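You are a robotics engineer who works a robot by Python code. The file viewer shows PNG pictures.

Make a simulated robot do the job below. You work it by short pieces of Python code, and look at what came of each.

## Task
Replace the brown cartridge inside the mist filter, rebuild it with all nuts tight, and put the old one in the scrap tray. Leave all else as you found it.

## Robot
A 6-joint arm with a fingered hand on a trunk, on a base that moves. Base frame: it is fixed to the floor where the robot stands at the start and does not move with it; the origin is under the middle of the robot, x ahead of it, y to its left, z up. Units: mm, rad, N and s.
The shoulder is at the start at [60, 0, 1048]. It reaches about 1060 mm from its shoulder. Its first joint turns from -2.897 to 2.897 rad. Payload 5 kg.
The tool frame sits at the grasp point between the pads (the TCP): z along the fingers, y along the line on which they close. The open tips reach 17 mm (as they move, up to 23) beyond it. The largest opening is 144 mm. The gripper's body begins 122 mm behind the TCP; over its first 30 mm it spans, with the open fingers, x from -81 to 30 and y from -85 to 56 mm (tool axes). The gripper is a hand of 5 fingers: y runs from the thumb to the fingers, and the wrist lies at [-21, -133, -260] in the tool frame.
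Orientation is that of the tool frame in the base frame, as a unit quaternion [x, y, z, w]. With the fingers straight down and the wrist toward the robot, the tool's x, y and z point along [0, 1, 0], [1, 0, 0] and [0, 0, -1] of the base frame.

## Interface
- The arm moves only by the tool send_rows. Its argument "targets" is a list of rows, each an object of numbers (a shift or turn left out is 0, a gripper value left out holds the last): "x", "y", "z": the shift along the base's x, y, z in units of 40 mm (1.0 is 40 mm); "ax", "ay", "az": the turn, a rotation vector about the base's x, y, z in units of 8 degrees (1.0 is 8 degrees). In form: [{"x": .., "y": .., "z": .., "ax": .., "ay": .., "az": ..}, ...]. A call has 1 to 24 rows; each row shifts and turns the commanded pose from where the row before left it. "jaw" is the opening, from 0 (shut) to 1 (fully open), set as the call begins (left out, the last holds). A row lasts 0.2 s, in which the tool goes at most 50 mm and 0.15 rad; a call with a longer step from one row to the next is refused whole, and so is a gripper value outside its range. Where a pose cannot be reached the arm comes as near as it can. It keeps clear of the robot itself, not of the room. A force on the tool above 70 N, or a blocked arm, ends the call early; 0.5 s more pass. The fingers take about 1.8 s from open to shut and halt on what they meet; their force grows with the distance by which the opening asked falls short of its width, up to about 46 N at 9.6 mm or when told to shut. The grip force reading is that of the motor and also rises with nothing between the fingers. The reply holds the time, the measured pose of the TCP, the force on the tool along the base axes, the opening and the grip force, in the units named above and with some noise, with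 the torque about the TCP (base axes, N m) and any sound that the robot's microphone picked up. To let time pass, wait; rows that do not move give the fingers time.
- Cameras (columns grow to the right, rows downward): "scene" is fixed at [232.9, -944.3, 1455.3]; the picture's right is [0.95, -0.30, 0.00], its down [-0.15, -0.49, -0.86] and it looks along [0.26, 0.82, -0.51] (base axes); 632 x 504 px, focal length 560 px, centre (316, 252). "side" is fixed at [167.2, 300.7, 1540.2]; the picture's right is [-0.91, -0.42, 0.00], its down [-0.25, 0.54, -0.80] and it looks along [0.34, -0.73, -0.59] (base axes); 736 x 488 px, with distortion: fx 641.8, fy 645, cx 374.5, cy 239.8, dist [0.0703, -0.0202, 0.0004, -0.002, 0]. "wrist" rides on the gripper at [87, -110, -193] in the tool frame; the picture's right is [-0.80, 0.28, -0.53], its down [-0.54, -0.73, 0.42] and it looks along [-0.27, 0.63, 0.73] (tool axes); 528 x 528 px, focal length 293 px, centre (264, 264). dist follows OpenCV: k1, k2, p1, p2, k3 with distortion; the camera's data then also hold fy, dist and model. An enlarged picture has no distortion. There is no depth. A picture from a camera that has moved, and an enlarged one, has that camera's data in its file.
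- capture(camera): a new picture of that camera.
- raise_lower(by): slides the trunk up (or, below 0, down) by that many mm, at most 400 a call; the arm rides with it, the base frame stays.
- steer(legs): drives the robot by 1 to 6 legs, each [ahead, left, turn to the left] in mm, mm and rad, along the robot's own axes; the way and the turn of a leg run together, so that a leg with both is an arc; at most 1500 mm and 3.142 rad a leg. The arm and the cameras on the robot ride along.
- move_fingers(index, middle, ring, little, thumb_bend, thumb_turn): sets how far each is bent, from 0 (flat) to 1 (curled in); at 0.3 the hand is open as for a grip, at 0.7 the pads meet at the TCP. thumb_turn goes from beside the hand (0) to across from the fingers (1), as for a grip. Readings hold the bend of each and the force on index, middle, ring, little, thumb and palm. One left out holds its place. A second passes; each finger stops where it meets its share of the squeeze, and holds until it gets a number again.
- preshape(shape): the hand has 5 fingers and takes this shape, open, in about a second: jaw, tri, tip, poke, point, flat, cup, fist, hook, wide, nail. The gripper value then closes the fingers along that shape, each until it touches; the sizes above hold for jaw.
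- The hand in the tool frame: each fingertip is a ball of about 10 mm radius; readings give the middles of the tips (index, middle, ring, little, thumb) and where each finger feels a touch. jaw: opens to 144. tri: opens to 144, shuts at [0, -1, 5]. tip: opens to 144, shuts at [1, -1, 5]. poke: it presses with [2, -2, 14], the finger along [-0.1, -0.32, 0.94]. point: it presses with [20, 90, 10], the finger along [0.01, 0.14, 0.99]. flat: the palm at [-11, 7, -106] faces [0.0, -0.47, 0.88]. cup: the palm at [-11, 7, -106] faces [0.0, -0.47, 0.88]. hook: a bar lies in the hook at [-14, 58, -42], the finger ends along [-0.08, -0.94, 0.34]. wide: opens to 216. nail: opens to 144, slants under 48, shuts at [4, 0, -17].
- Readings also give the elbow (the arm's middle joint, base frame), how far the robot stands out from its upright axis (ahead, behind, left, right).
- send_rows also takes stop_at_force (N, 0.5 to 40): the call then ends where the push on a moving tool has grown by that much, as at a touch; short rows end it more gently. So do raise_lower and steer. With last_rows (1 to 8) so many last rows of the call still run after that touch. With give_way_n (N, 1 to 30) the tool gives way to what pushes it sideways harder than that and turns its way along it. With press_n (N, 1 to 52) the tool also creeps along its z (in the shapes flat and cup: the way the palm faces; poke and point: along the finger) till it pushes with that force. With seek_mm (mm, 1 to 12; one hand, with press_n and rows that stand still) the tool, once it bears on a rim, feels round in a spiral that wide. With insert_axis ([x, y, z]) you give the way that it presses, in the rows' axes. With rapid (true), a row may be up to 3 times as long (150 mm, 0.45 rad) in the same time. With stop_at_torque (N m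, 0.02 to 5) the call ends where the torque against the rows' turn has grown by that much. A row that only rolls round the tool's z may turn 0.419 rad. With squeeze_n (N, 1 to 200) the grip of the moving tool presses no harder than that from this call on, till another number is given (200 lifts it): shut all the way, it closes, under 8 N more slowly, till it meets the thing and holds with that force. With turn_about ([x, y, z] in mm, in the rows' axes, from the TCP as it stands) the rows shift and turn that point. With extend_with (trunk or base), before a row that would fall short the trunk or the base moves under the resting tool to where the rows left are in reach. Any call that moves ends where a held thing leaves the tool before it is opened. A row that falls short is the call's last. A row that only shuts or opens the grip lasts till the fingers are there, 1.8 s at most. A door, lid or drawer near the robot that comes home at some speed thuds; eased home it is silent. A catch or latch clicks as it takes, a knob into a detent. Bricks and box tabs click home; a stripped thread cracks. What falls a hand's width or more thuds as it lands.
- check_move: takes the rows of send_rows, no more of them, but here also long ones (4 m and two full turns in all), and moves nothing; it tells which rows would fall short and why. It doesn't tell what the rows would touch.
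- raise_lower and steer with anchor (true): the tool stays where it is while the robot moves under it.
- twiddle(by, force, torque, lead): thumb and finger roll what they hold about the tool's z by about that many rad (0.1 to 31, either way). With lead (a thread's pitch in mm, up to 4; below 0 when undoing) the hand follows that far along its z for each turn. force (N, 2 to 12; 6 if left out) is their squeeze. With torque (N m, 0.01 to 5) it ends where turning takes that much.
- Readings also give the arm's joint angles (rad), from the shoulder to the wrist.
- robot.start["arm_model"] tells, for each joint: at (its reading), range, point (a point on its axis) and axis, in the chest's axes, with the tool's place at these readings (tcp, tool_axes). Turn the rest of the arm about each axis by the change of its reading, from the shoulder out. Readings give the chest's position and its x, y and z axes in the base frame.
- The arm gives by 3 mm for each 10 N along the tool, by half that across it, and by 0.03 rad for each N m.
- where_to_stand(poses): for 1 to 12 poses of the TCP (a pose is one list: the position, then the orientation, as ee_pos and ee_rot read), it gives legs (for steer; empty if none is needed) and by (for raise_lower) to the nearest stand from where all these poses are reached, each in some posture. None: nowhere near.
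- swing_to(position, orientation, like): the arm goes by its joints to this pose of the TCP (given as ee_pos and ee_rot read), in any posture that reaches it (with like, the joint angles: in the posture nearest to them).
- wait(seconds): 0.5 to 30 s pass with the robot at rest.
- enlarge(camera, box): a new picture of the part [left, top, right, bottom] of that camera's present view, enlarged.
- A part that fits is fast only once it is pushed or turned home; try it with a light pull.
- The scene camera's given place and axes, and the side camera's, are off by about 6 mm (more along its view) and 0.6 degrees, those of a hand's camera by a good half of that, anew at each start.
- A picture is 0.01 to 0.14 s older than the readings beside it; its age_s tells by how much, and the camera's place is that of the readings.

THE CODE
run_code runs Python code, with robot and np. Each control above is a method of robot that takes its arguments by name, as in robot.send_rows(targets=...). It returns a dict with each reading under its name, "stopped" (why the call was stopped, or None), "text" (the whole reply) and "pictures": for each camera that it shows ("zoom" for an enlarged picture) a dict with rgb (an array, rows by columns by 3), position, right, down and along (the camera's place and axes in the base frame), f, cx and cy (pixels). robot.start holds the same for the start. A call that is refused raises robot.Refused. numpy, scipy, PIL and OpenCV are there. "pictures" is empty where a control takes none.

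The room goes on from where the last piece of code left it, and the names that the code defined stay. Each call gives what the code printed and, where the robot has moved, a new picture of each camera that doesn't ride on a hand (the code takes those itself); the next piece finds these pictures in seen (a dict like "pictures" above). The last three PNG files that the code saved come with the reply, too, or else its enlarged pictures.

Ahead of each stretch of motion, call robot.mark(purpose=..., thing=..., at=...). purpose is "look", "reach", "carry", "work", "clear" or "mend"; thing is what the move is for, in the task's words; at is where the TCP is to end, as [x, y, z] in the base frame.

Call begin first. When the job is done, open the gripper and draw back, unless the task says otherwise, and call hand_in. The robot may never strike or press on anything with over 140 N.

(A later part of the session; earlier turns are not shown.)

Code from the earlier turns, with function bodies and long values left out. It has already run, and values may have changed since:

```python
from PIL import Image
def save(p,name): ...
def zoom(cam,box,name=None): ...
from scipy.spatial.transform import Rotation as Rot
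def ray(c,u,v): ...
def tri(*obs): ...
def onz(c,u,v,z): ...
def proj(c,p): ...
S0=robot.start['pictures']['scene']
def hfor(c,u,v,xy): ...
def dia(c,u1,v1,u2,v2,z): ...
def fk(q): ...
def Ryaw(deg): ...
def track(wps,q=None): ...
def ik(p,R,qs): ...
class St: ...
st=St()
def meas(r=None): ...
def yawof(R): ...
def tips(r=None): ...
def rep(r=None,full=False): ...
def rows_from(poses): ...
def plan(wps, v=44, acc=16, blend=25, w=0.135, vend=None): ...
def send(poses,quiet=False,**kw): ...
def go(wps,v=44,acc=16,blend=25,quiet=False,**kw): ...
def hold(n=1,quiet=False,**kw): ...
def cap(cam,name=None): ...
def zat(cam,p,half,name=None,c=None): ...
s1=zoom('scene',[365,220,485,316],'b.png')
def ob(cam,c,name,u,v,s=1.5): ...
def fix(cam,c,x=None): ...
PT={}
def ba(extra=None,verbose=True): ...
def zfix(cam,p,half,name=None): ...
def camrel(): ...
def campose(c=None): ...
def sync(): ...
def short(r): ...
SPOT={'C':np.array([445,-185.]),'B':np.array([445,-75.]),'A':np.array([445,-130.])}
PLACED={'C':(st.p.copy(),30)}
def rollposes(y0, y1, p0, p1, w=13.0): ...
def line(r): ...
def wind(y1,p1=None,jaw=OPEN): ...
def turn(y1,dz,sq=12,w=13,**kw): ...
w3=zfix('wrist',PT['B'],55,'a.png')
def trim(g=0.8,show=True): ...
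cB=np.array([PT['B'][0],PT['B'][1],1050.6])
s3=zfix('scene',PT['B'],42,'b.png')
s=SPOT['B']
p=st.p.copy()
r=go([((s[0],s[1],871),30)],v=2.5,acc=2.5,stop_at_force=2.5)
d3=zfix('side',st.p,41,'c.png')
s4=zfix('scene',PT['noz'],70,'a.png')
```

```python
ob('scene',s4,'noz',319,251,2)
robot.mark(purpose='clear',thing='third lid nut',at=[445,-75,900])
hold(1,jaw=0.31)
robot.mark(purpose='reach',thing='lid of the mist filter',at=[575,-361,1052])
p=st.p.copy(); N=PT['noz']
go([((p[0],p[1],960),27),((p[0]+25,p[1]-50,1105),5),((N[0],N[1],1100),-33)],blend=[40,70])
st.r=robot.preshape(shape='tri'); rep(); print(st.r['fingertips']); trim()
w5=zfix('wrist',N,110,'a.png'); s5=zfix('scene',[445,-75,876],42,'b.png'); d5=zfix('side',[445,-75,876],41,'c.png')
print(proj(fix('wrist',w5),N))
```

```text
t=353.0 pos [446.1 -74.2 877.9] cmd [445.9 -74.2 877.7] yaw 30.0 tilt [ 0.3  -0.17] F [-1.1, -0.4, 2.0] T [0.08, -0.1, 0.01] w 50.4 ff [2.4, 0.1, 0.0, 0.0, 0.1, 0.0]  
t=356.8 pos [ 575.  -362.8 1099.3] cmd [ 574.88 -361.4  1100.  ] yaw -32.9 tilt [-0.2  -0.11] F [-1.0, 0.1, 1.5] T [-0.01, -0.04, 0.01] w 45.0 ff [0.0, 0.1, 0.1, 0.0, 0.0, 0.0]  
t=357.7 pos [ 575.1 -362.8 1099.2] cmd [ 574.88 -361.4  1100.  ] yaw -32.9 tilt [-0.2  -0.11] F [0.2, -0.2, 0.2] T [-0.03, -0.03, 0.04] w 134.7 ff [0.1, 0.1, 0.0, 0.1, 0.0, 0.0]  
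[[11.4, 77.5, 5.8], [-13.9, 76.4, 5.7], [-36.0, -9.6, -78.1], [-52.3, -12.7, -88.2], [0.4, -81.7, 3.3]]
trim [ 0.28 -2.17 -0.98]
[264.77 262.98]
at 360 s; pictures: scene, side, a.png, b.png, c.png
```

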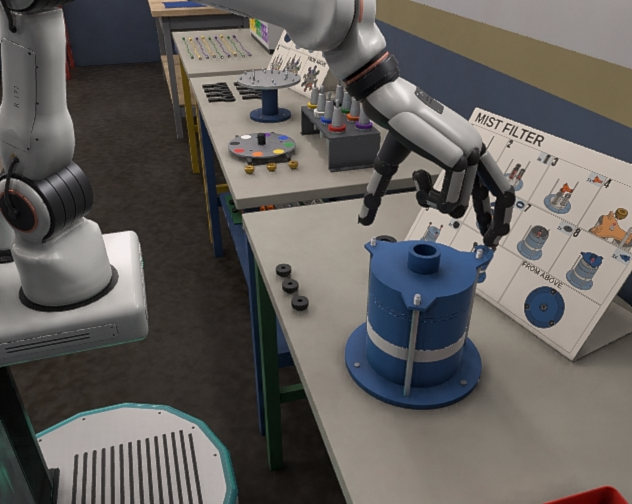

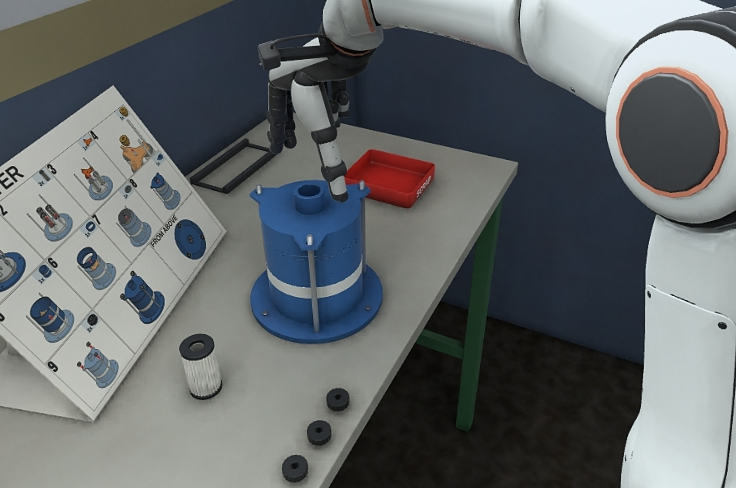

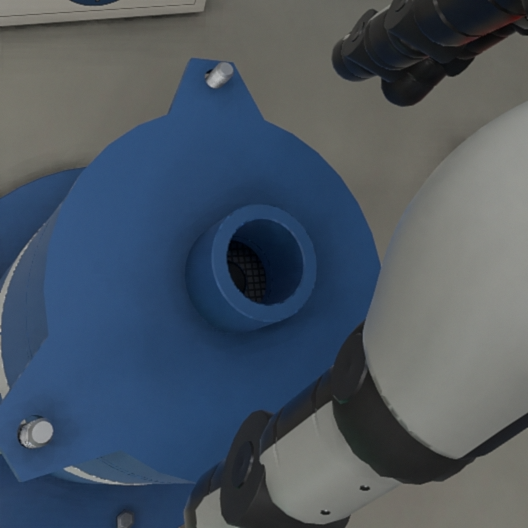

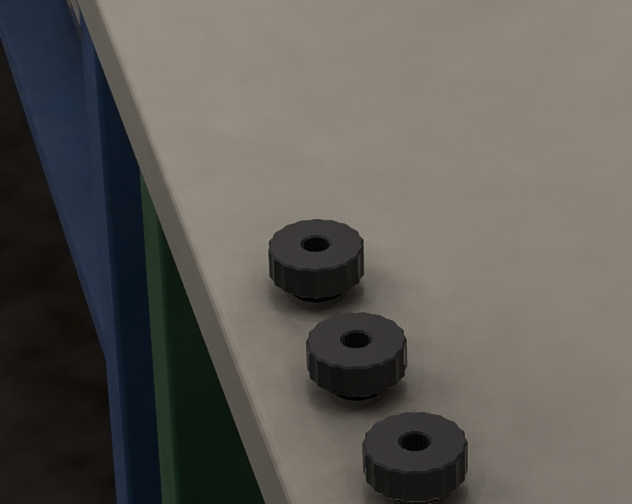

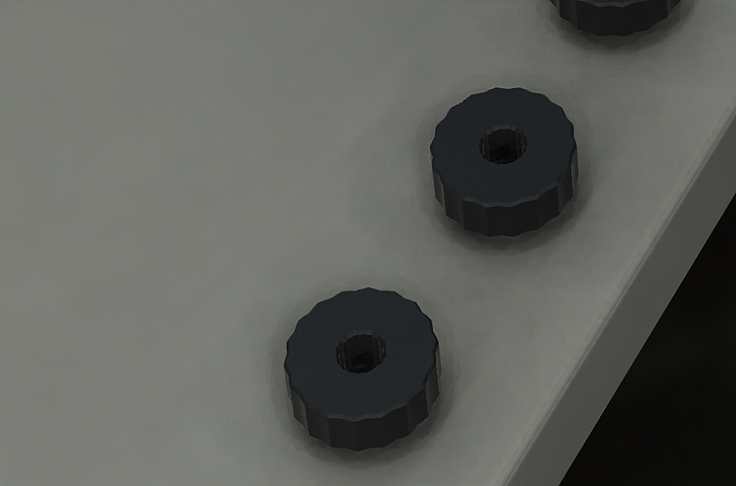

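```python
def send(poses,quiet=False,**kw):
    for i in range(0,len(poses),24):
        ch=poses[i:i+24]; p0=st.p.copy(); R0=st.R.copy()
        r=robot.send_rows(targets=rows_from(ch),**kw); st.r=r; st.log.append(r['text'])
        if r['stopped']:
            pm,Rm=meas(r); best=None; pa,Ra=p0,R0
            for pb,Rb in ch:
                for t in np.linspace(0,1,21):
                    pp=pa+(pb-pa)*t; RR=Rot.from_rotvec(Rot.from_matrix(Rb@Ra.T).as_rotvec()*t).as_matrix()@Ra
                    d=np.linalg.norm(pp-pm)+100*np.linalg.norm(Rot.from_matrix(RR@Rm.T).as_rotvec())
                    if best is None or d<best[0]: best=(d,pp,RR)
                pa,Ra=pb,Rb
            st.p,st.R=(best[1],best[2]) if best[0]<5 else (pm,Rm)
            break
        st.p,st.R=ch[-1][0].copy(),ch[-1][1].copy()
    if not quiet: rep()
    return r
ob('wrist',w5,'noz',264.5,263.5,2); ob('scene',s5,'nB',316,244); ob('side',d5,'nB',360,351)
print('nut B on table',tri((fix('scene',s5),316,244),(fix('side',d5),360,351)))
g=np.array([N[0],N[1],1052.5])
go([(g+[0,0,18],-33),(g,-33)],v=12,acc=6,jaw=0.45)
r=hold(1,jaw=0,squeeze_n=30); short(r); print(r['fingertips'])
LID=dict(grip=st.p.copy(),meas=(meas()[0]+campose()[0])/2); print(LID)
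wl0=zfix('wrist',N,130)
robot.mark(purpose='carry',thing='lid of the mist filter',at=[500,-565,890])
r=go([(st.p+[0,0,45],None)],v=5,acc=3,stop_at_force=15); short(r)
wl1=zfix('wrist',st.p,130,'a.png'); s5=zfix('scene',N,80,'b.png'); d5=zfix('side',N,60,'c.png')
```

```text
nut B on table (array([445.61, -73.16, 876.59]), [0.12292310750409406, 0.12292310750412405])
t=363.8 pos [ 574.2 -358.8 1052.5] cmd [ 574.88 -361.4  1052.5 ] yaw -32.9 tilt [-0.26 -0.01] F [0.4, 0.4, -0.1] T [0.01, 0.03, 0.03] w 67.2 ff [0.1, 0.0, 0.1, 0.0, 0.0, 0.0]  
t=365.8 pos [ 574.4 -358.6 1052.5] cmd [ 574.88 -361.4  1052.5 ] yaw -32.9 tilt [-0.2  -0.11] F [0.4, 0.4, -0.6] T [0.01, 0.03, 0.02] w 33.2 ff [14.2, 15.0, 0.1, 0.1, 27.8, 0.0]  
clock: 365.8; ee_pos: [574.4, -358.6, 1052.5]; wrist_force: [0.4, 0.4, -0.6]; mean force: [0.22, 0.15, 0.03]; torque: [0.01, 0.03, 0.02]; width: 33.2; finger forces: [14.2, 15.0, 0.1, 0.1, 27.8, 0.0]; touch: [[9.4, 19.6, 4.6], [-11.1, 21.4, 4.7], -, -, [-1.5, -21.0, 3.6]]; joints allow a turn about the tool's z of: [2.094, -1.92] | yaw -32.9 tilt [-0.2  -0.11] | stopped None
[[12.4, 26.7, 5.4], [-12.8, 27.2, 5.1], [-34.1, -10.3, -87.0], [-50.7, -10.2, -96.1], [1.0, -29.1, 3.4]]
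{'grip': array([ 574.88, -361.4 , 1052.5 ]), 'meas': array([ 574.5 , -359.09, 1052.03])}
t=368.3 pos [ 574.4 -361.5 1096.1] cmd [ 574.88 -361.4  1097.5 ] yaw -32.9 tilt [-0.2  -0.11] F [-0.4, 0.4, -2.5] T [0.0, -0.02, 0.0] w 33.1 ff [13.7, 14.9, 0.0, 0.0, 27.3, 0.0]  
clock: 368.3; ee_pos: [574.4, -361.5, 1096.1]; wrist_force: [-0.4, 0.4, -2.5]; torque: [0.0, -0.02, 0.0]; width: 33.1; finger forces: [13.7, 14.9, 0.0, 0.0, 27.3, 0.0]; touch: [[8.9, 19.7, 5.3], [-11.0, 20.8, 5.5], -, -, [-0.8, -21.1, 4.7]]; joints allow a turn about the tool's z of: [2.094, -1.745] | yaw -32.9 tilt [-0.2  -0.11] | stopped None
at 368 s; pictures: scene, side, a.png, b.png, c.png
```

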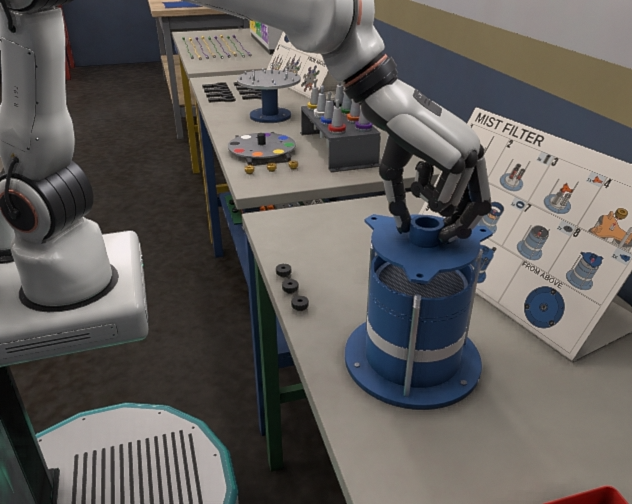

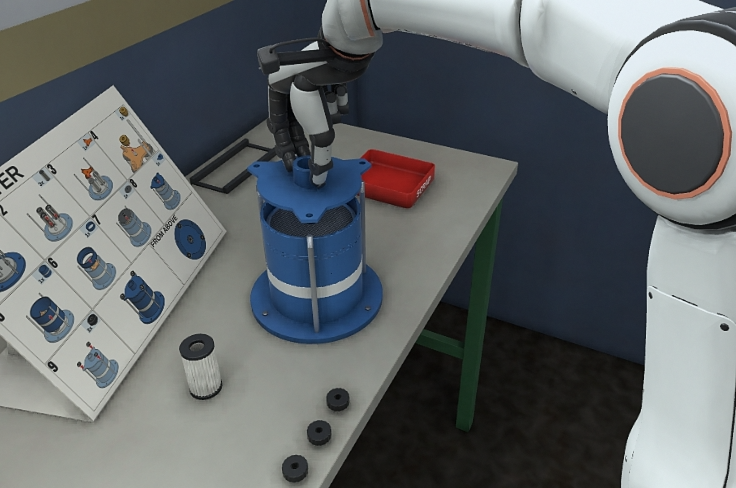

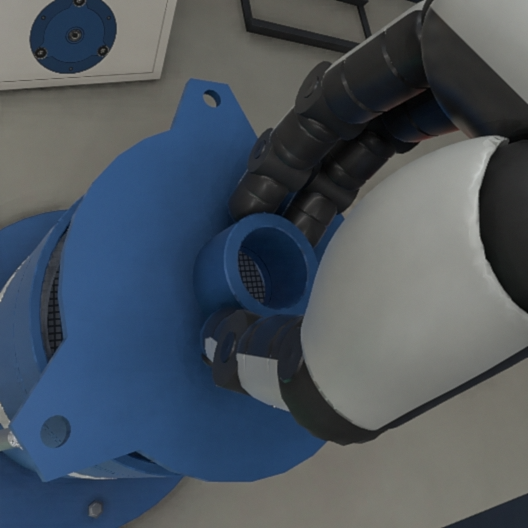

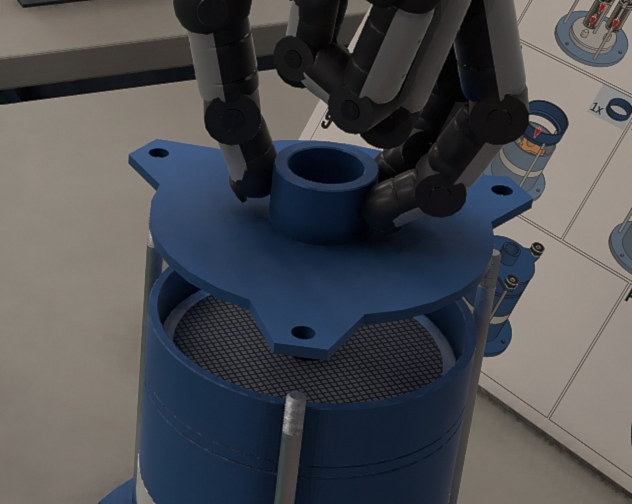

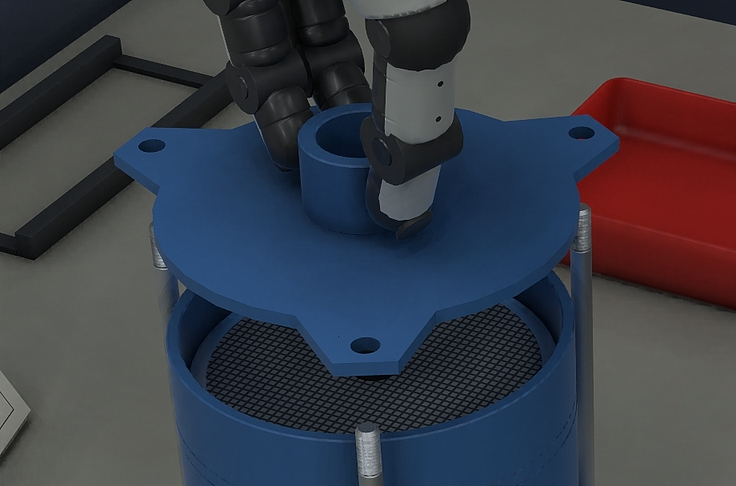

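```python
for n,a,b in [('hA',(159,152.5),(365,345)),('hB',(502,190),(152,146)),('hC',(303,332),(582,132)),('rC',(295,396),(585,207))]:
    print(n,tri((fix('scene',s5),*a),(fix('side',d5),*b)))
p=st.p.copy(); L=np.array([502,-567.])
go([(p+[0,0,8],None),((L[0],L[1],1105),-33),((L[0],L[1],905),-33)],blend=[8,25])
r=go([((L[0],L[1],880),-33)],v=3,acc=3,stop_at_force=3.5); short(r)
LID['put']=st.p.copy()
wl2=zfix('wrist',st.p,130,'a.png'); s6=zfix('scene',[575,-361,1020],62,'b.png'); d6=zfix('side',[575,-361,1020],55,'c.png')
```

```text
hA (array([ 531.59, -285.24, 1074.92]), [0.12645604897781873, 0.12645604897790064])
hB (array([ 662.36, -364.16, 1075.  ]), [0.021876782760462968, 0.02187678276033222])
hC (array([ 528.4 , -438.03, 1073.58]), [0.04387594363528572, 0.04387594363520454])
rC (array([ 527.91, -437.86, 1042.77]), [0.30017714639867665, 0.3001771463987396])
t=371.7 pos [ 501.5 -566.7  904.3] cmd [ 502. -567.  905.] yaw -32.9 tilt [-0.2  -0.11] F [0.1, 0.1, -3.0] T [0.0, -0.01, -0.05] w 33.1 ff [13.5, 14.9, 0.0, 0.1, 26.8, 0.0]  
t=374.0 pos [ 502.1 -565.2  886.3] cmd [ 502.   -567.    886.32] yaw -32.9 tilt [-0.2  -0.11] F [0.2, -0.7, -1.9] T [-0.07, -0.01, 0.01] w 32.4 ff [12.7, 15.3, 0.1, 0.1, 27.5, 0.0] STOP: stopped in row 9: the force on the tool changed by as much as was asked; the commanded pose now lies on the row's line, as far along as the tool got
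clock: 374.0; ee_pos: [502.1, -565.2, 886.3]; wrist_force: [0.2, -0.7, -1.9]; torque: [-0.07, -0.01, 0.01]; width: 32.4; finger forces: [12.7, 15.3, 0.1, 0.1, 27.5, 0.0]; touch: [[10.5, 18.5, 5.3], [-10.3, 21.0, 6.3], -, -, [-1.4, -21.2, 4.0]]; joints allow a turn about the tool's z of: [0.175, -1.222]; stopped in row 9: the force on the tool changed by as much as was asked; the commanded pose now lies on the row's line, as far along as the tool got | yaw -32.9 tilt [-0.2  -0.11] | stopped stopped in row 9: the force on the tool changed by as much as was asked; the commanded pose now lies on the row's line, as far along as the tool got
at 374 s; pictures: scene, side, a.png, b.png, c.png
```

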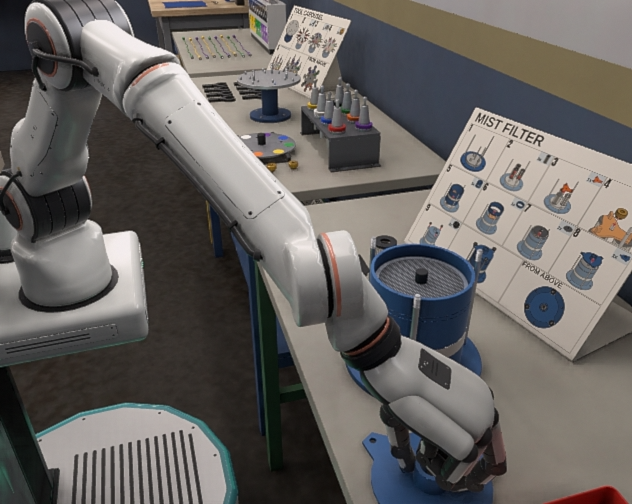

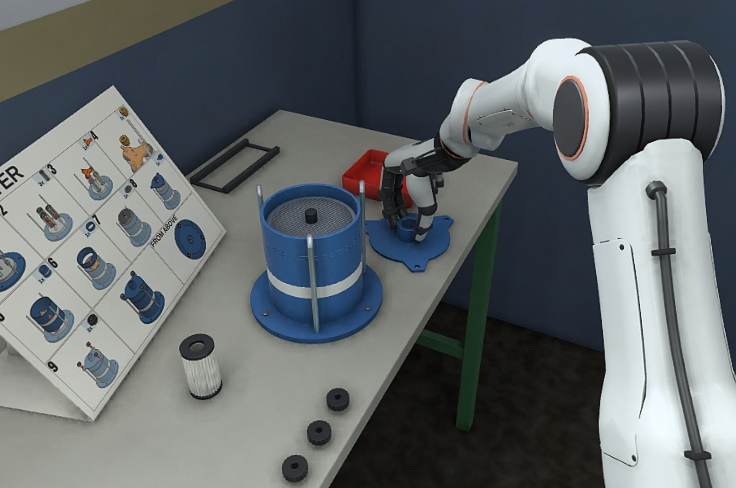

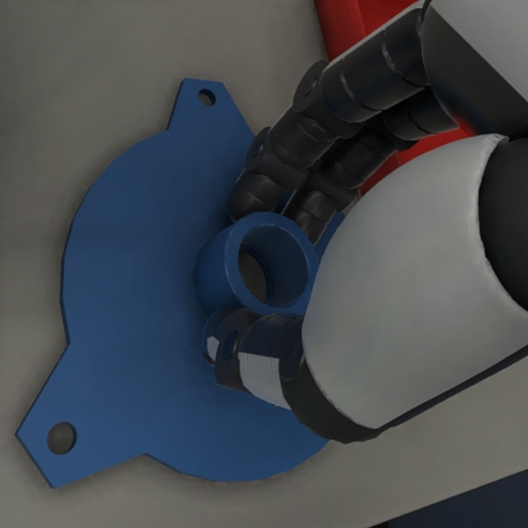

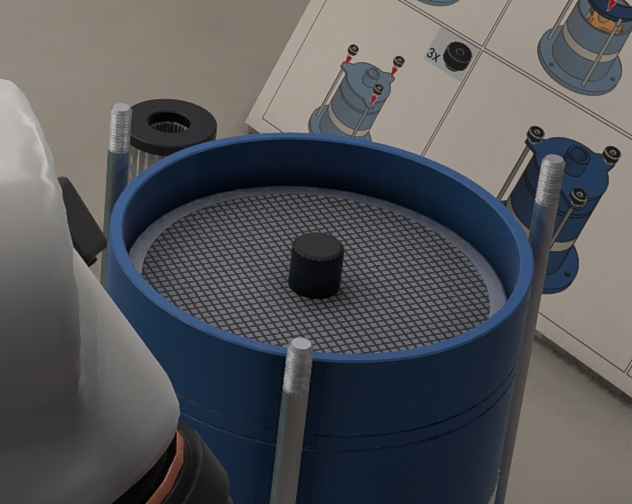

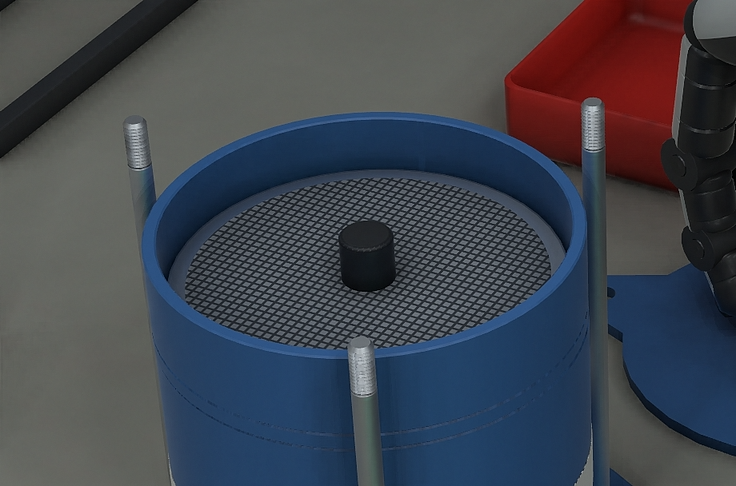

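```python
S6=fix('scene',s6);D6=fix('side',d6)
for n,a,b in [('rA',(120,106.5),(361,342)),('rB',(553,159.5),(134.5,119.5)),('rC',(299,343),(593.5,102)),('knob',(317,246),(365,235))]:
    ob('scene',s6,n,*a); ob('side',d6,n,*b)
    print(n,tri((S6,*a),(D6,*b)))
def ex(Q):
    out=[]
    for a in 'ABC': out+=list((Q['r'+a][:2]-Q[a][:2])/0.4)
    out+=[(Q['nA'][2]-Q['nB'][2])/.2,(Q['nA'][2]-Q['nC'][2])/.2,(Q['rA'][2]-Q['rB'][2])/.3,(Q['rA'][2]-Q['rC'][2])/.3]
    return out
ba(ex)
from PIL import ImageDraw
def overlay(cam,z,circles,name,pts=()):
    c=fix(cam,z); im=Image.fromarray(z['rgb'].astype(np.uint8)); d=ImageDraw.Draw(im)
    for (x,y,zz,r) in circles:
        for a in np.linspace(0,2*np.pi,90):
            u,v=proj(c,[x+r*np.cos(a),y+r*np.sin(a),zz]); d.point((u,v),fill=(255,255,0))
    for p in pts:
        u,v=proj(c,p); d.line((u-4,v,u+4,v),fill=(255,0,0)); d.line((u,v-4,u,v+4),fill=(255,0,0))
    im.save(name)
C0=(PT['rA']+PT['rB']+PT['rC'])[:2]/3; print(C0)
cs=[(*C0,1027.8,72.5),(*C0,1027.8,68.5),(*C0,997,72.5),(*C0,991,72.5),(*C0,1007,66),(*C0,PT['knob'][2],9)]
overlay('scene',s6,cs,'a.png'); overlay('side',d6,cs,'b.png')
```

```text
rA (array([ 532.45, -284.4 , 1043.08]), [0.018448415885610144, 0.018448415885793736])
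rB (array([ 663.09, -364.08, 1042.69]), [0.2968393371031852, 0.29683933710321886])
rC (array([ 528.75, -436.94, 1042.78]), [0.15874603566675832, 0.15874603566674056])
knob (array([ 575.37, -361.37, 1022.26]), [0.3363195084589845, 0.336319508459062])
resid side brdR [ 0.29 -1.56]
scene [ 2.11  0.94  3.07 -0.55  0.04 -0.01] [2.08 2.1  2.48 0.16 0.15 0.14]
side [-0.32  1.98  3.01  0.18  0.18  0.44] [2.43 2.32 3.1  0.15 0.15 0.14]
wrist [ 1.58  0.02  0.64  0.02 -0.24 -0.16] [0.72 0.69 0.86 0.09 0.11 0.11]
A [ 532.48 -285.39 1047.98] [0.54 0.54 0.73]
B [ 662.5  -364.34 1048.04] [0.57 0.49 0.75]
C [ 528.92 -437.3  1047.98] [0.48 0.5  0.73]
bolt [ 485.17 -360.36  872.59] [0.76 0.72 1.22]
brdL [715.21 -35.84 866.54] [2.95 1.74 3.06]
brdR [ 804.84 -445.85  867.19] [1.7  1.05 2.05]
brdTR [ 944.81 -410.96 1126.77] [4.35 3.01 2.15]
cart [ 622.86 -139.58  939.2 ] [1.96 1.6  2.28]
fa [ 809.12 -357.58  905.36] [1.81 1.18 1.99]
i1 [ 561.41 -448.94 1090.87] [0.47 0.5  0.59]
knob [ 575.06 -361.94 1022.54] [0.63 0.69 0.85]
nA [ 443.71 -129.92  877.09] [1.03 1.17 1.31]
nB [445.68 -74.96 877.08] [1.11 1.29 1.33]
nC [ 446.18 -185.36  877.1 ] [0.95 1.05 1.3 ]
noz [ 574.62 -361.96 1057.75] [0.5  0.49 0.76]
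rA [ 532.36 -285.34 1043.04] [0.59 0.62 0.75]
rB [ 662.46 -364.44 1043.02] [0.63 0.57 0.78]
rC [ 528.75 -437.28 1043.01] [0.53 0.56 0.75]
t1 [ 498.51 -411.35 1092.09] [0.51 0.55 0.63]
tabNR [ 393.27 -908.33  864.54] [1.68 9.26 6.11]
cost 25.143329080049913 74
[ 574.53 -362.35]
at 374 s; pictures: a.png, b.png
```

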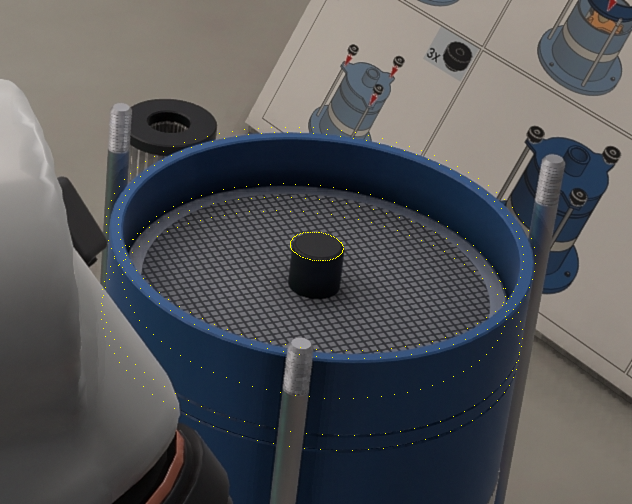

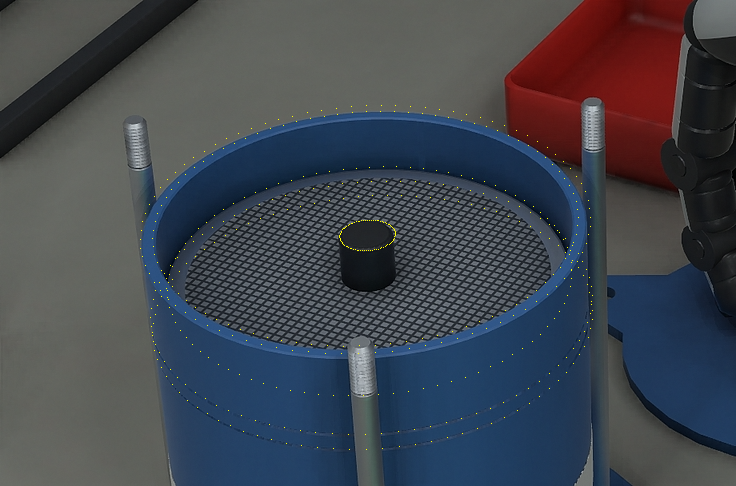

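```python
robot.mark(purpose='clear',thing='lid of the mist filter',at=[502,-567,920])
hold(1,jaw=0.42)
robot.mark(purpose='reach',thing='ring with the pad',at=[574,-362,1015])
p=st.p.copy()
go([((p[0],p[1],1080),-33),((C0[0],C0[1],1080),-33)],blend=[50])
st.r=robot.preshape(shape='wide'); rep(); print(st.r['fingertips'],st.r['bend']); trim()
s7=zoom('scene',[330,60,560,290],'a.png')
d7=zoom('side',[220,30,420,260],'b.png')
w7=cap('wrist','c.png')
```

```text
t=375.7 pos [ 501.8 -565.5  886.2] cmd [ 502.   -567.    886.32] yaw -32.9 tilt [-0.2  -0.11] F [1.2, 0.3, -0.2] T [0.0, -0.01, 0.0] w 59.8 ff [0.0, 0.0, 0.1, 0.0, 0.1, 0.1]  
t=379.2 pos [ 574.9 -359.7 1080.5] cmd [ 574.53 -362.35 1080.  ] yaw -32.9 tilt [-0.2  -0.11] F [0.3, -0.1, 0.5] T [0.01, -0.02, -0.01] w 59.8 ff [0.0, 0.1, 0.0, 0.1, 0.1, 0.0]  
t=380.1 pos [ 575.  -359.9 1080.6] cmd [ 574.53 -362.35 1080.  ] yaw -32.9 tilt [-0.2  -0.11] F [-0.1, 0.1, -0.7] T [-0.05, -0.01, 0.01] w 214.4 ff [0.0, 0.0, 0.1, 0.0, 0.1, 0.0]  
[[9.6, 115.6, -23.0], [-15.4, 114.2, -20.9], [-39.3, 106.6, -21.7], [-65.3, 105.3, -46.1], [-2.0, -119.7, -22.2]] [0.15, 0.17, 0.19, 0.05, 0.0, 1.0]
trim [0.59 2.29 0.08]
at 380 s; pictures: scene, side, a.png, b.png, c.png
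```

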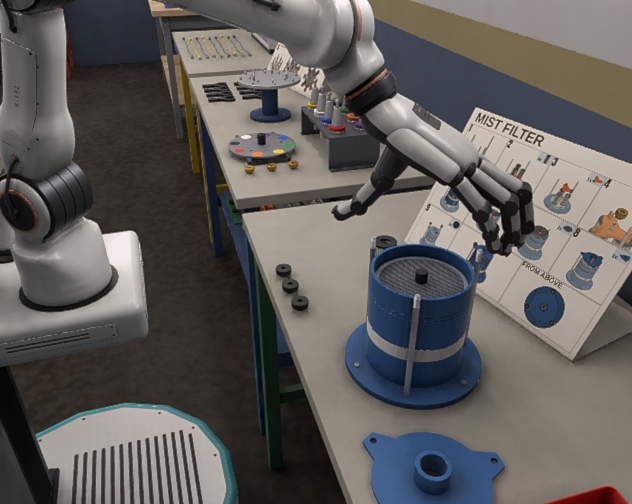

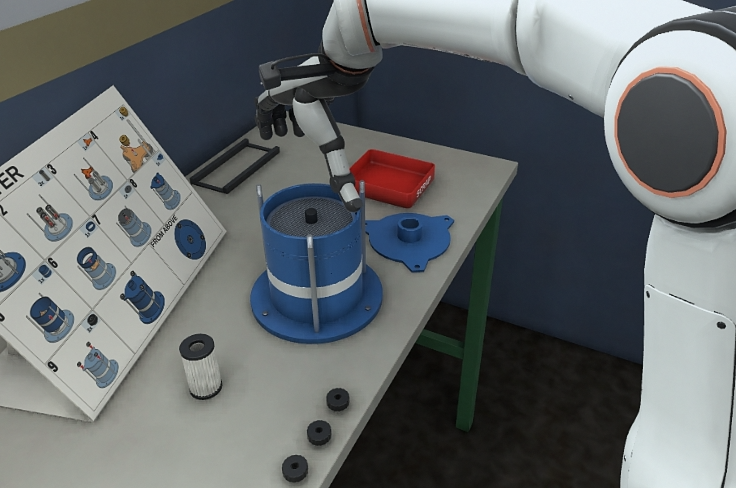

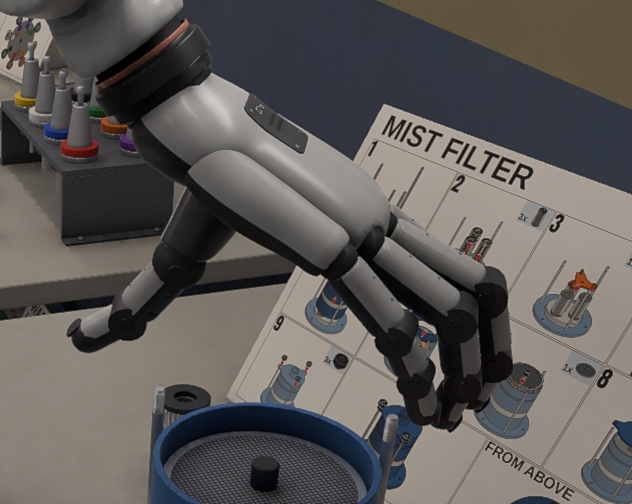

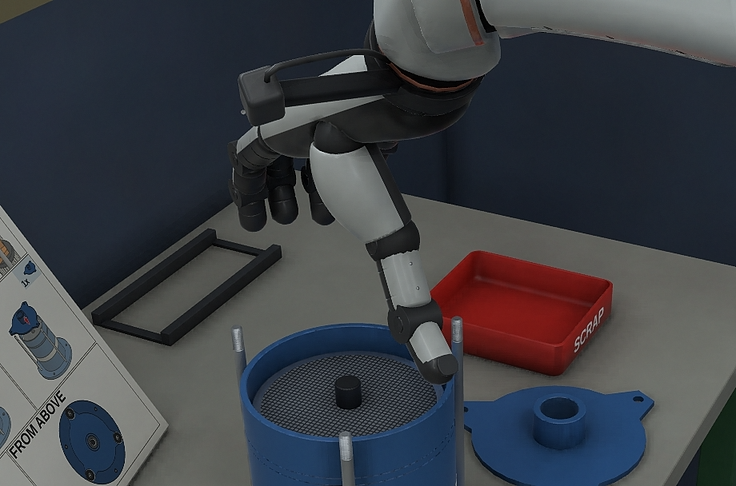

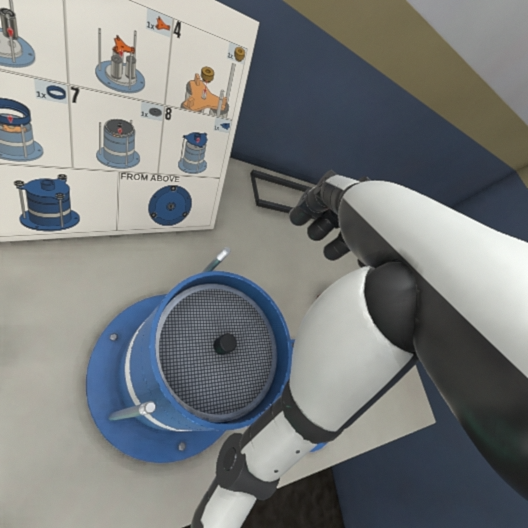

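```python
def intool(cam,c,u,v,p,R,x=0):
    o,d=ray(fix(cam,c),u,v); o=R.T@(o-p); d=R.T@d; t=(x-o[0])/d[0]; return o+t*d
p,R=meas()
print('wide thumb',[intool('scene',s7,u,v,p,R) for u,v in [(90,335),(127,322),(178,262),(212,200)]])
print('wide little',[intool('scene',s7,u,v,p,R,-66) for u,v in [(424,412),(415,385),(398,340),(340,262)]])
print('wide ring',[intool('scene',s7,u,v,p,R,-42) for u,v in [(450,412),(458,388),(458,322),(372,240)]])
p=np.array([575.1,-362.8,1099.2]);R=Ryaw(-32.9)
print('open thumb',[intool('scene',S0,u,v,p,R) for u,v in [(367,217),(372,198),(381,176),(397,145)]])
print(intool('scene',s1,87,92,np.array([530.9,-430.6,1096.3]),Ryaw(-31),-10))
T=tips(); 
for cam,z in (('scene',s7),('side',d7)): print([proj(fix(cam,z),t).round() for t in T])
```

```text
wide thumb [array([   0.  , -116.19,  -16.82]), array([  0.  , -92.96, -29.08]), array([  0.  , -63.84, -72.92]), array([   0.  ,  -46.7 , -113.72])]
wide little [array([-66.  ,  84.93, -30.31]), array([-66.  ,  77.7 , -46.05]), array([-66.  ,  64.97, -71.47]), array([ -66.  ,   29.6 , -112.02])]
wide ring [array([-42.  , 100.8 , -19.13]), array([-42.  , 102.36, -34.85]), array([-42.  ,  95.4 , -74.68]), array([ -42.  ,   44.34, -116.27])]
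open thumb [array([  0.  , -82.11,   1.77]), array([  0.  , -76.76, -27.55]), array([  0.  , -66.65, -60.45]), array([   0.  ,  -49.13, -104.43])]
[-10.   -48.14 -25.14]
[array([476., 367.]), array([474., 390.]), array([461., 407.]), array([469., 391.]), array([ 84., 328.])]
[array([248., 213.]), array([282., 208.]), array([317., 203.]), array([349., 162.]), array([437., 364.])]
at 380 s; pictures: none, as the robot has not moved
```

```python
Rg=Ryaw(-33)
g=np.array([C0[0],C0[1],1020.0])+6*Rg[:,0]
robot.mark(purpose='reach',thing='ring with the pad',at=g.round().tolist())
go([(g+[0,0,35],-33),(g,-33)],v=14,acc=6,jaw=0.79); print(st.r['fingertips']); trim(0.5)
s8=zoom('scene',[340,170,510,330],'a.png'); d8=zoom('side',[225,130,405,280],'b.png'); w8=zoom('wrist',[120,190,400,470],'c.png')
```

```text
t=382.0 pos [ 575.9 -358.7 1019.6] cmd [ 577.79 -357.32 1020.  ] yaw -32.9 tilt [-0.2  -0.11] F [0.5, -0.3, -0.9] T [-0.02, -0.01, -0.01] w 170.2 ff [0.1, 0.0, 0.0, 0.1, 0.1, 0.0]  
[[9.1, 95.6, -3.3], [-15.4, 95.1, -2.0], [-39.2, 96.8, -8.2], [-60.7, 89.9, -33.9], [0.4, -96.6, -4.4]]
trim [-1.43 -1.13 -1.12]
at 382 s; pictures: scene, side, a.png, b.png, c.png
```

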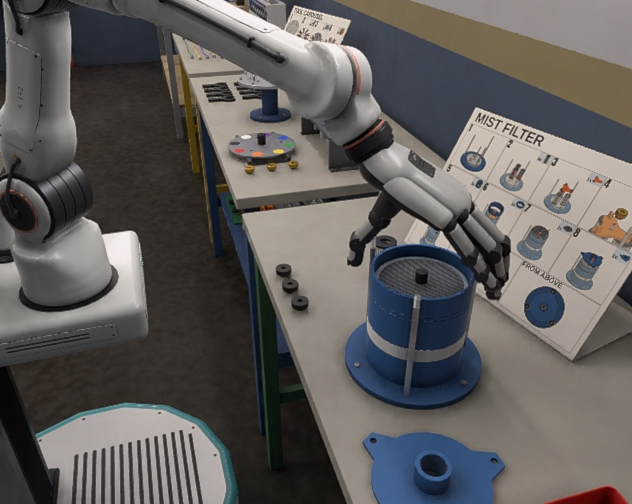

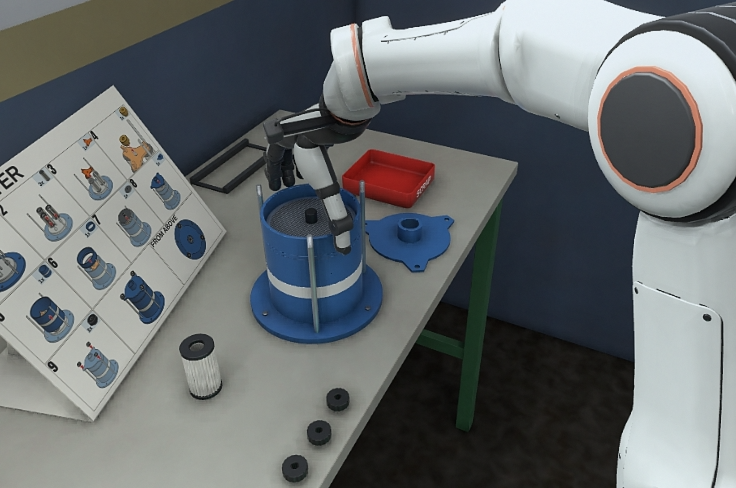

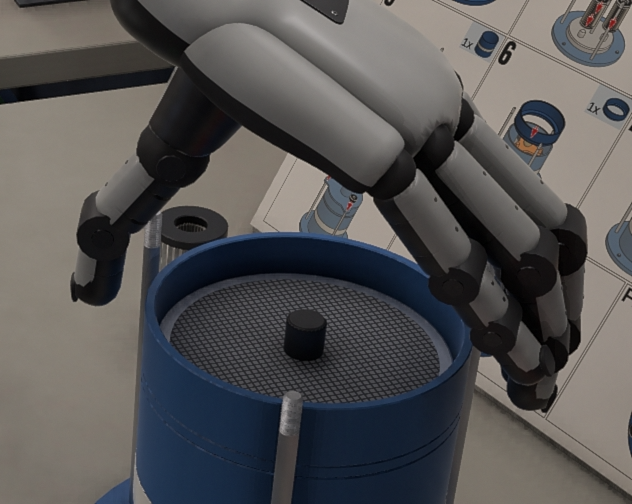

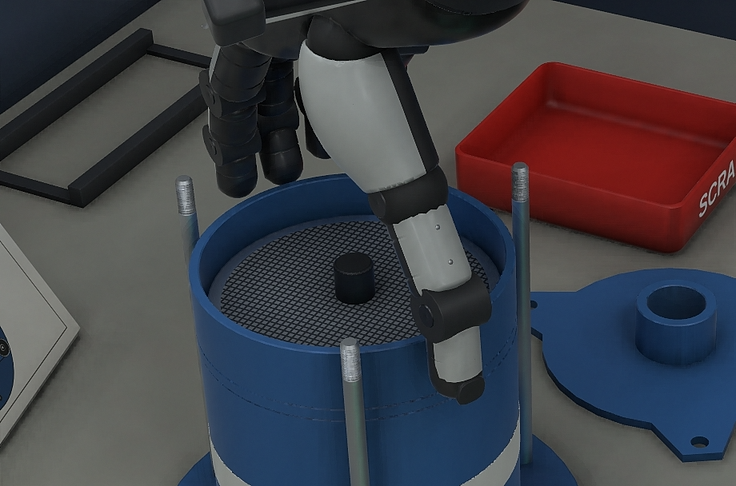

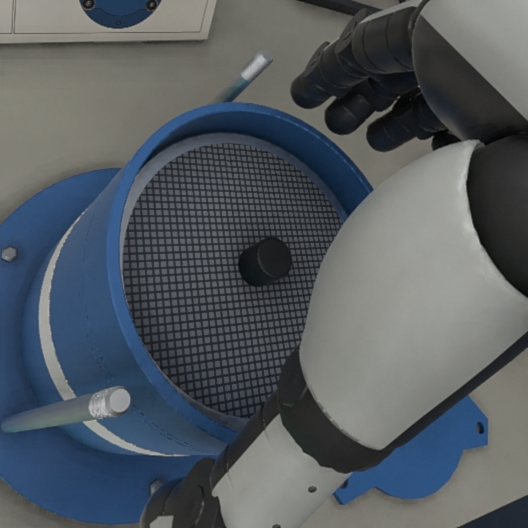

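```python
r=hold(1,jaw=0.54,squeeze_n=30); short(r); print(r['fingertips'])
RING=dict(grip=st.p.copy(),meas=(meas()[0]+campose()[0])/2)
wr0=zoom('wrist',[120,190,400,470])
robot.mark(purpose='carry',thing='ring with the pad',at=[545,55,892])
if min(r['finger forces'][4],r['finger forces'][0]+r['finger forces'][1])>8:
    r=go([(st.p+[0,0,22],None)],v=4,acc=3,stop_at_force=15); short(r); print(r['fingertips'])
s8=zoom('scene',[340,200,510,340],'a.png'); d8=zoom('side',[235,150,395,280],'b.png'); w8=zoom('wrist',[120,190,400,470],'c.png')
```

```text
t=383.1 pos [ 575.5 -358.7 1021.5] cmd [ 577.08 -357.88 1019.44] yaw -32.8 tilt [-0.26 -0.01] F [-2.2, 1.2, 1.3] T [0.07, 0.09, 0.0] w 140.7 ff [12.4, 6.0, 0.0, 0.1, 20.4, 0.0]  
clock: 383.1; ee_pos: [575.5, -358.7, 1021.5]; wrist_force: [-2.2, 1.2, 1.3]; mean force: [-0.31, 0.35, 0.82]; torque: [0.07, 0.09, 0.0]; width: 140.7; finger forces: [12.4, 6.0, 0.0, 0.1, 20.4, 0.0]; touch: [[8.8, 72.1, -6.2], [-14.3, 72.9, 5.8], -, -, [1.0, -70.4, -5.5]]; joints allow a turn about the tool's z of: [2.269, -1.92] | yaw -32.8 tilt [-0.26 -0.01] | stopped None
[[9.4, 81.6, 3.3], [-15.1, 79.6, 6.4], [-38.9, 76.9, -0.1], [-61.4, 75.5, -23.9], [0.2, -80.9, 2.6]]
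t=384.9 pos [ 578.2 -357.1 1042.9] cmd [ 577.08 -357.88 1041.44] yaw -32.9 tilt [-0.1  -0.05] F [0.5, 0.1, -3.6] T [0.01, 0.01, -0.02] w 138.6 ff [19.4, 9.8, 0.1, 0.0, 29.0, 0.1]  
clock: 384.9; ee_pos: [578.2, -357.1, 1042.9]; wrist_force: [0.5, 0.1, -3.6]; torque: [0.01, 0.01, -0.02]; width: 138.6; finger forces: [19.4, 9.8, 0.1, 0.0, 29.0, 0.1]; touch: [[9.3, 73.1, -4.1], [-13.9, 73.3, 5.1], -, -, [0.9, -69.1, -5.2]]; joints allow a turn about the tool's z of: [2.269, -1.92] | yaw -32.9 tilt [-0.1  -0.05] | stopped None
[[9.4, 82.6, 4.5], [-15.1, 79.6, 6.4], [-38.4, 75.7, 0.8], [-61.1, 72.7, -22.9], [0.2, -79.2, 3.4]]
at 385 s; pictures: scene, side, a.png, b.png, c.png
```

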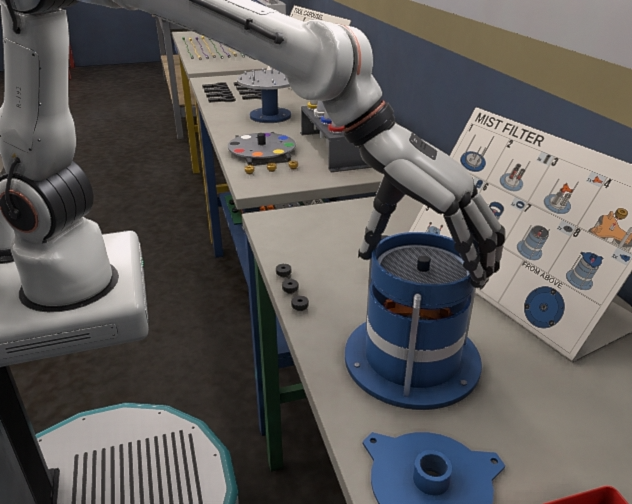

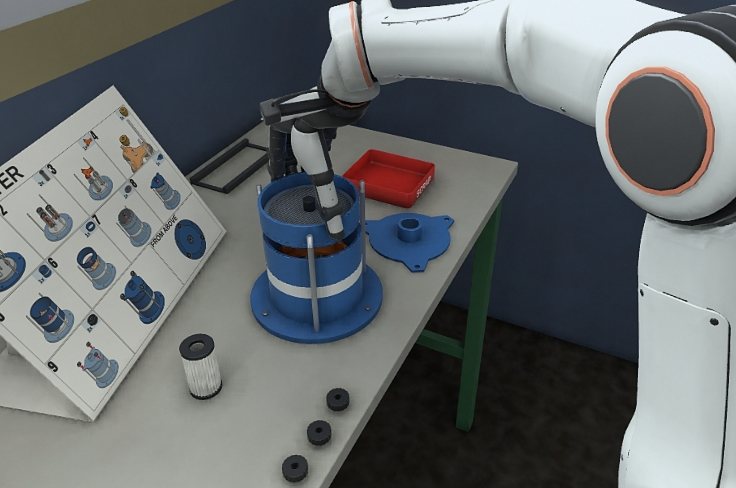

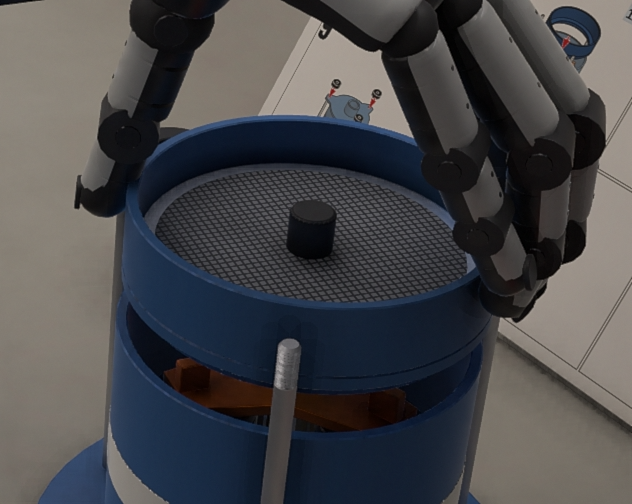

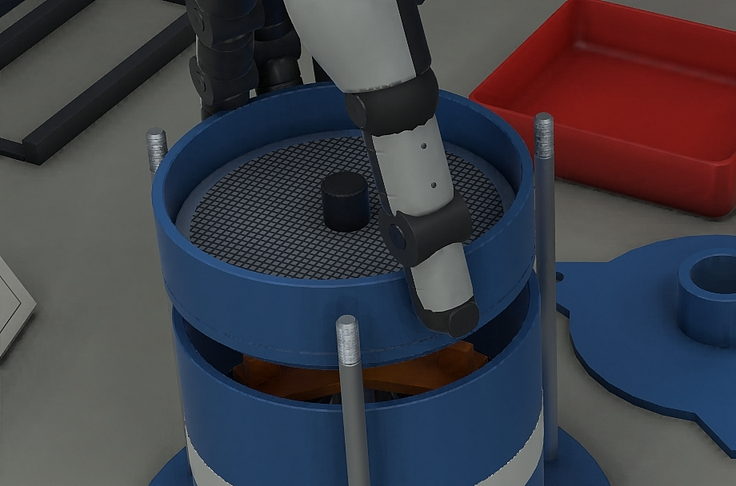

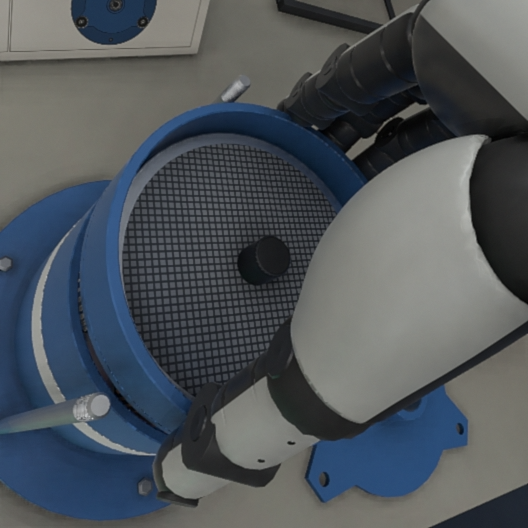

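```python
REF={'ring_s':s8,'ring_d':d8,'ring_w':w8}
p=st.p.copy(); L=np.array([548,58.])
go([((p[0],p[1],1112),-33),((L[0],L[1],1112),-33),((L[0],L[1],915),-33)],blend=[12,90],v=40,acc=12)
r=go([((L[0],L[1],884),-33)],v=3,acc=3,stop_at_force=4); short(r)
RING['put']=st.p.copy()
s9=zoom('scene',[350,235,490,345],'a.png'); d9=zoom('side',[240,175,390,275],'b.png'); w9=zoom('wrist',[120,190,400,470],'c.png')
```

```text
t=388.6 pos [ 547.1   59.4 1021.5] cmd [ 548.03   57.53 1021.92] yaw -32.8 tilt [-0.14 -0.47] F [0.3, 0.6, 0.9] T [0.0, 0.01, -0.01] w 119.6 ff [0.0, 0.1, 0.0, 0.0, 0.0, 0.0] STOP: stopped in row 17: the held thing left the tool; the commanded pose is now the measured one
t=396.6 pos [549.1  58.6 932.2] cmd [548.01  57.83 932.2 ] yaw -32.8 tilt [-0.24 -0.52] F [-0.7, 0.1, 1.1] T [0.01, -0.04, -0.01] w 118.5 ff [0.7, 0.0, 0.0, 0.1, 0.1, 0.0] STOP: stopped in row 8: the force on the tool changed by as much as was asked; the commanded pose now lies on the row's line, as far along as the tool got
clock: 396.6; ee_pos: [549.1, 58.6, 932.2]; wrist_force: [-0.7, 0.1, 1.1]; torque: [0.01, -0.04, -0.01]; width: 118.5; finger forces: [0.7, 0.0, 0.0, 0.1, 0.1, 0.0]; touch: [[14.8, 75.4, 15.9], -, -, -, -]; joints allow a turn about the tool's z of: [3.142, -0.349]; stopped in row 8: the force on the tool changed by as much as was asked; the commanded pose now lies on the row's line, as far along as the tool got | yaw -32.8 tilt [-0.24 -0.52] | stopped stopped in row 8: the force on the tool changed by as much as was asked; the commanded pose now lies on the row's line, as far along as the tool got
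at 397 s; pictures: scene, side, a.png, b.png, c.png
```

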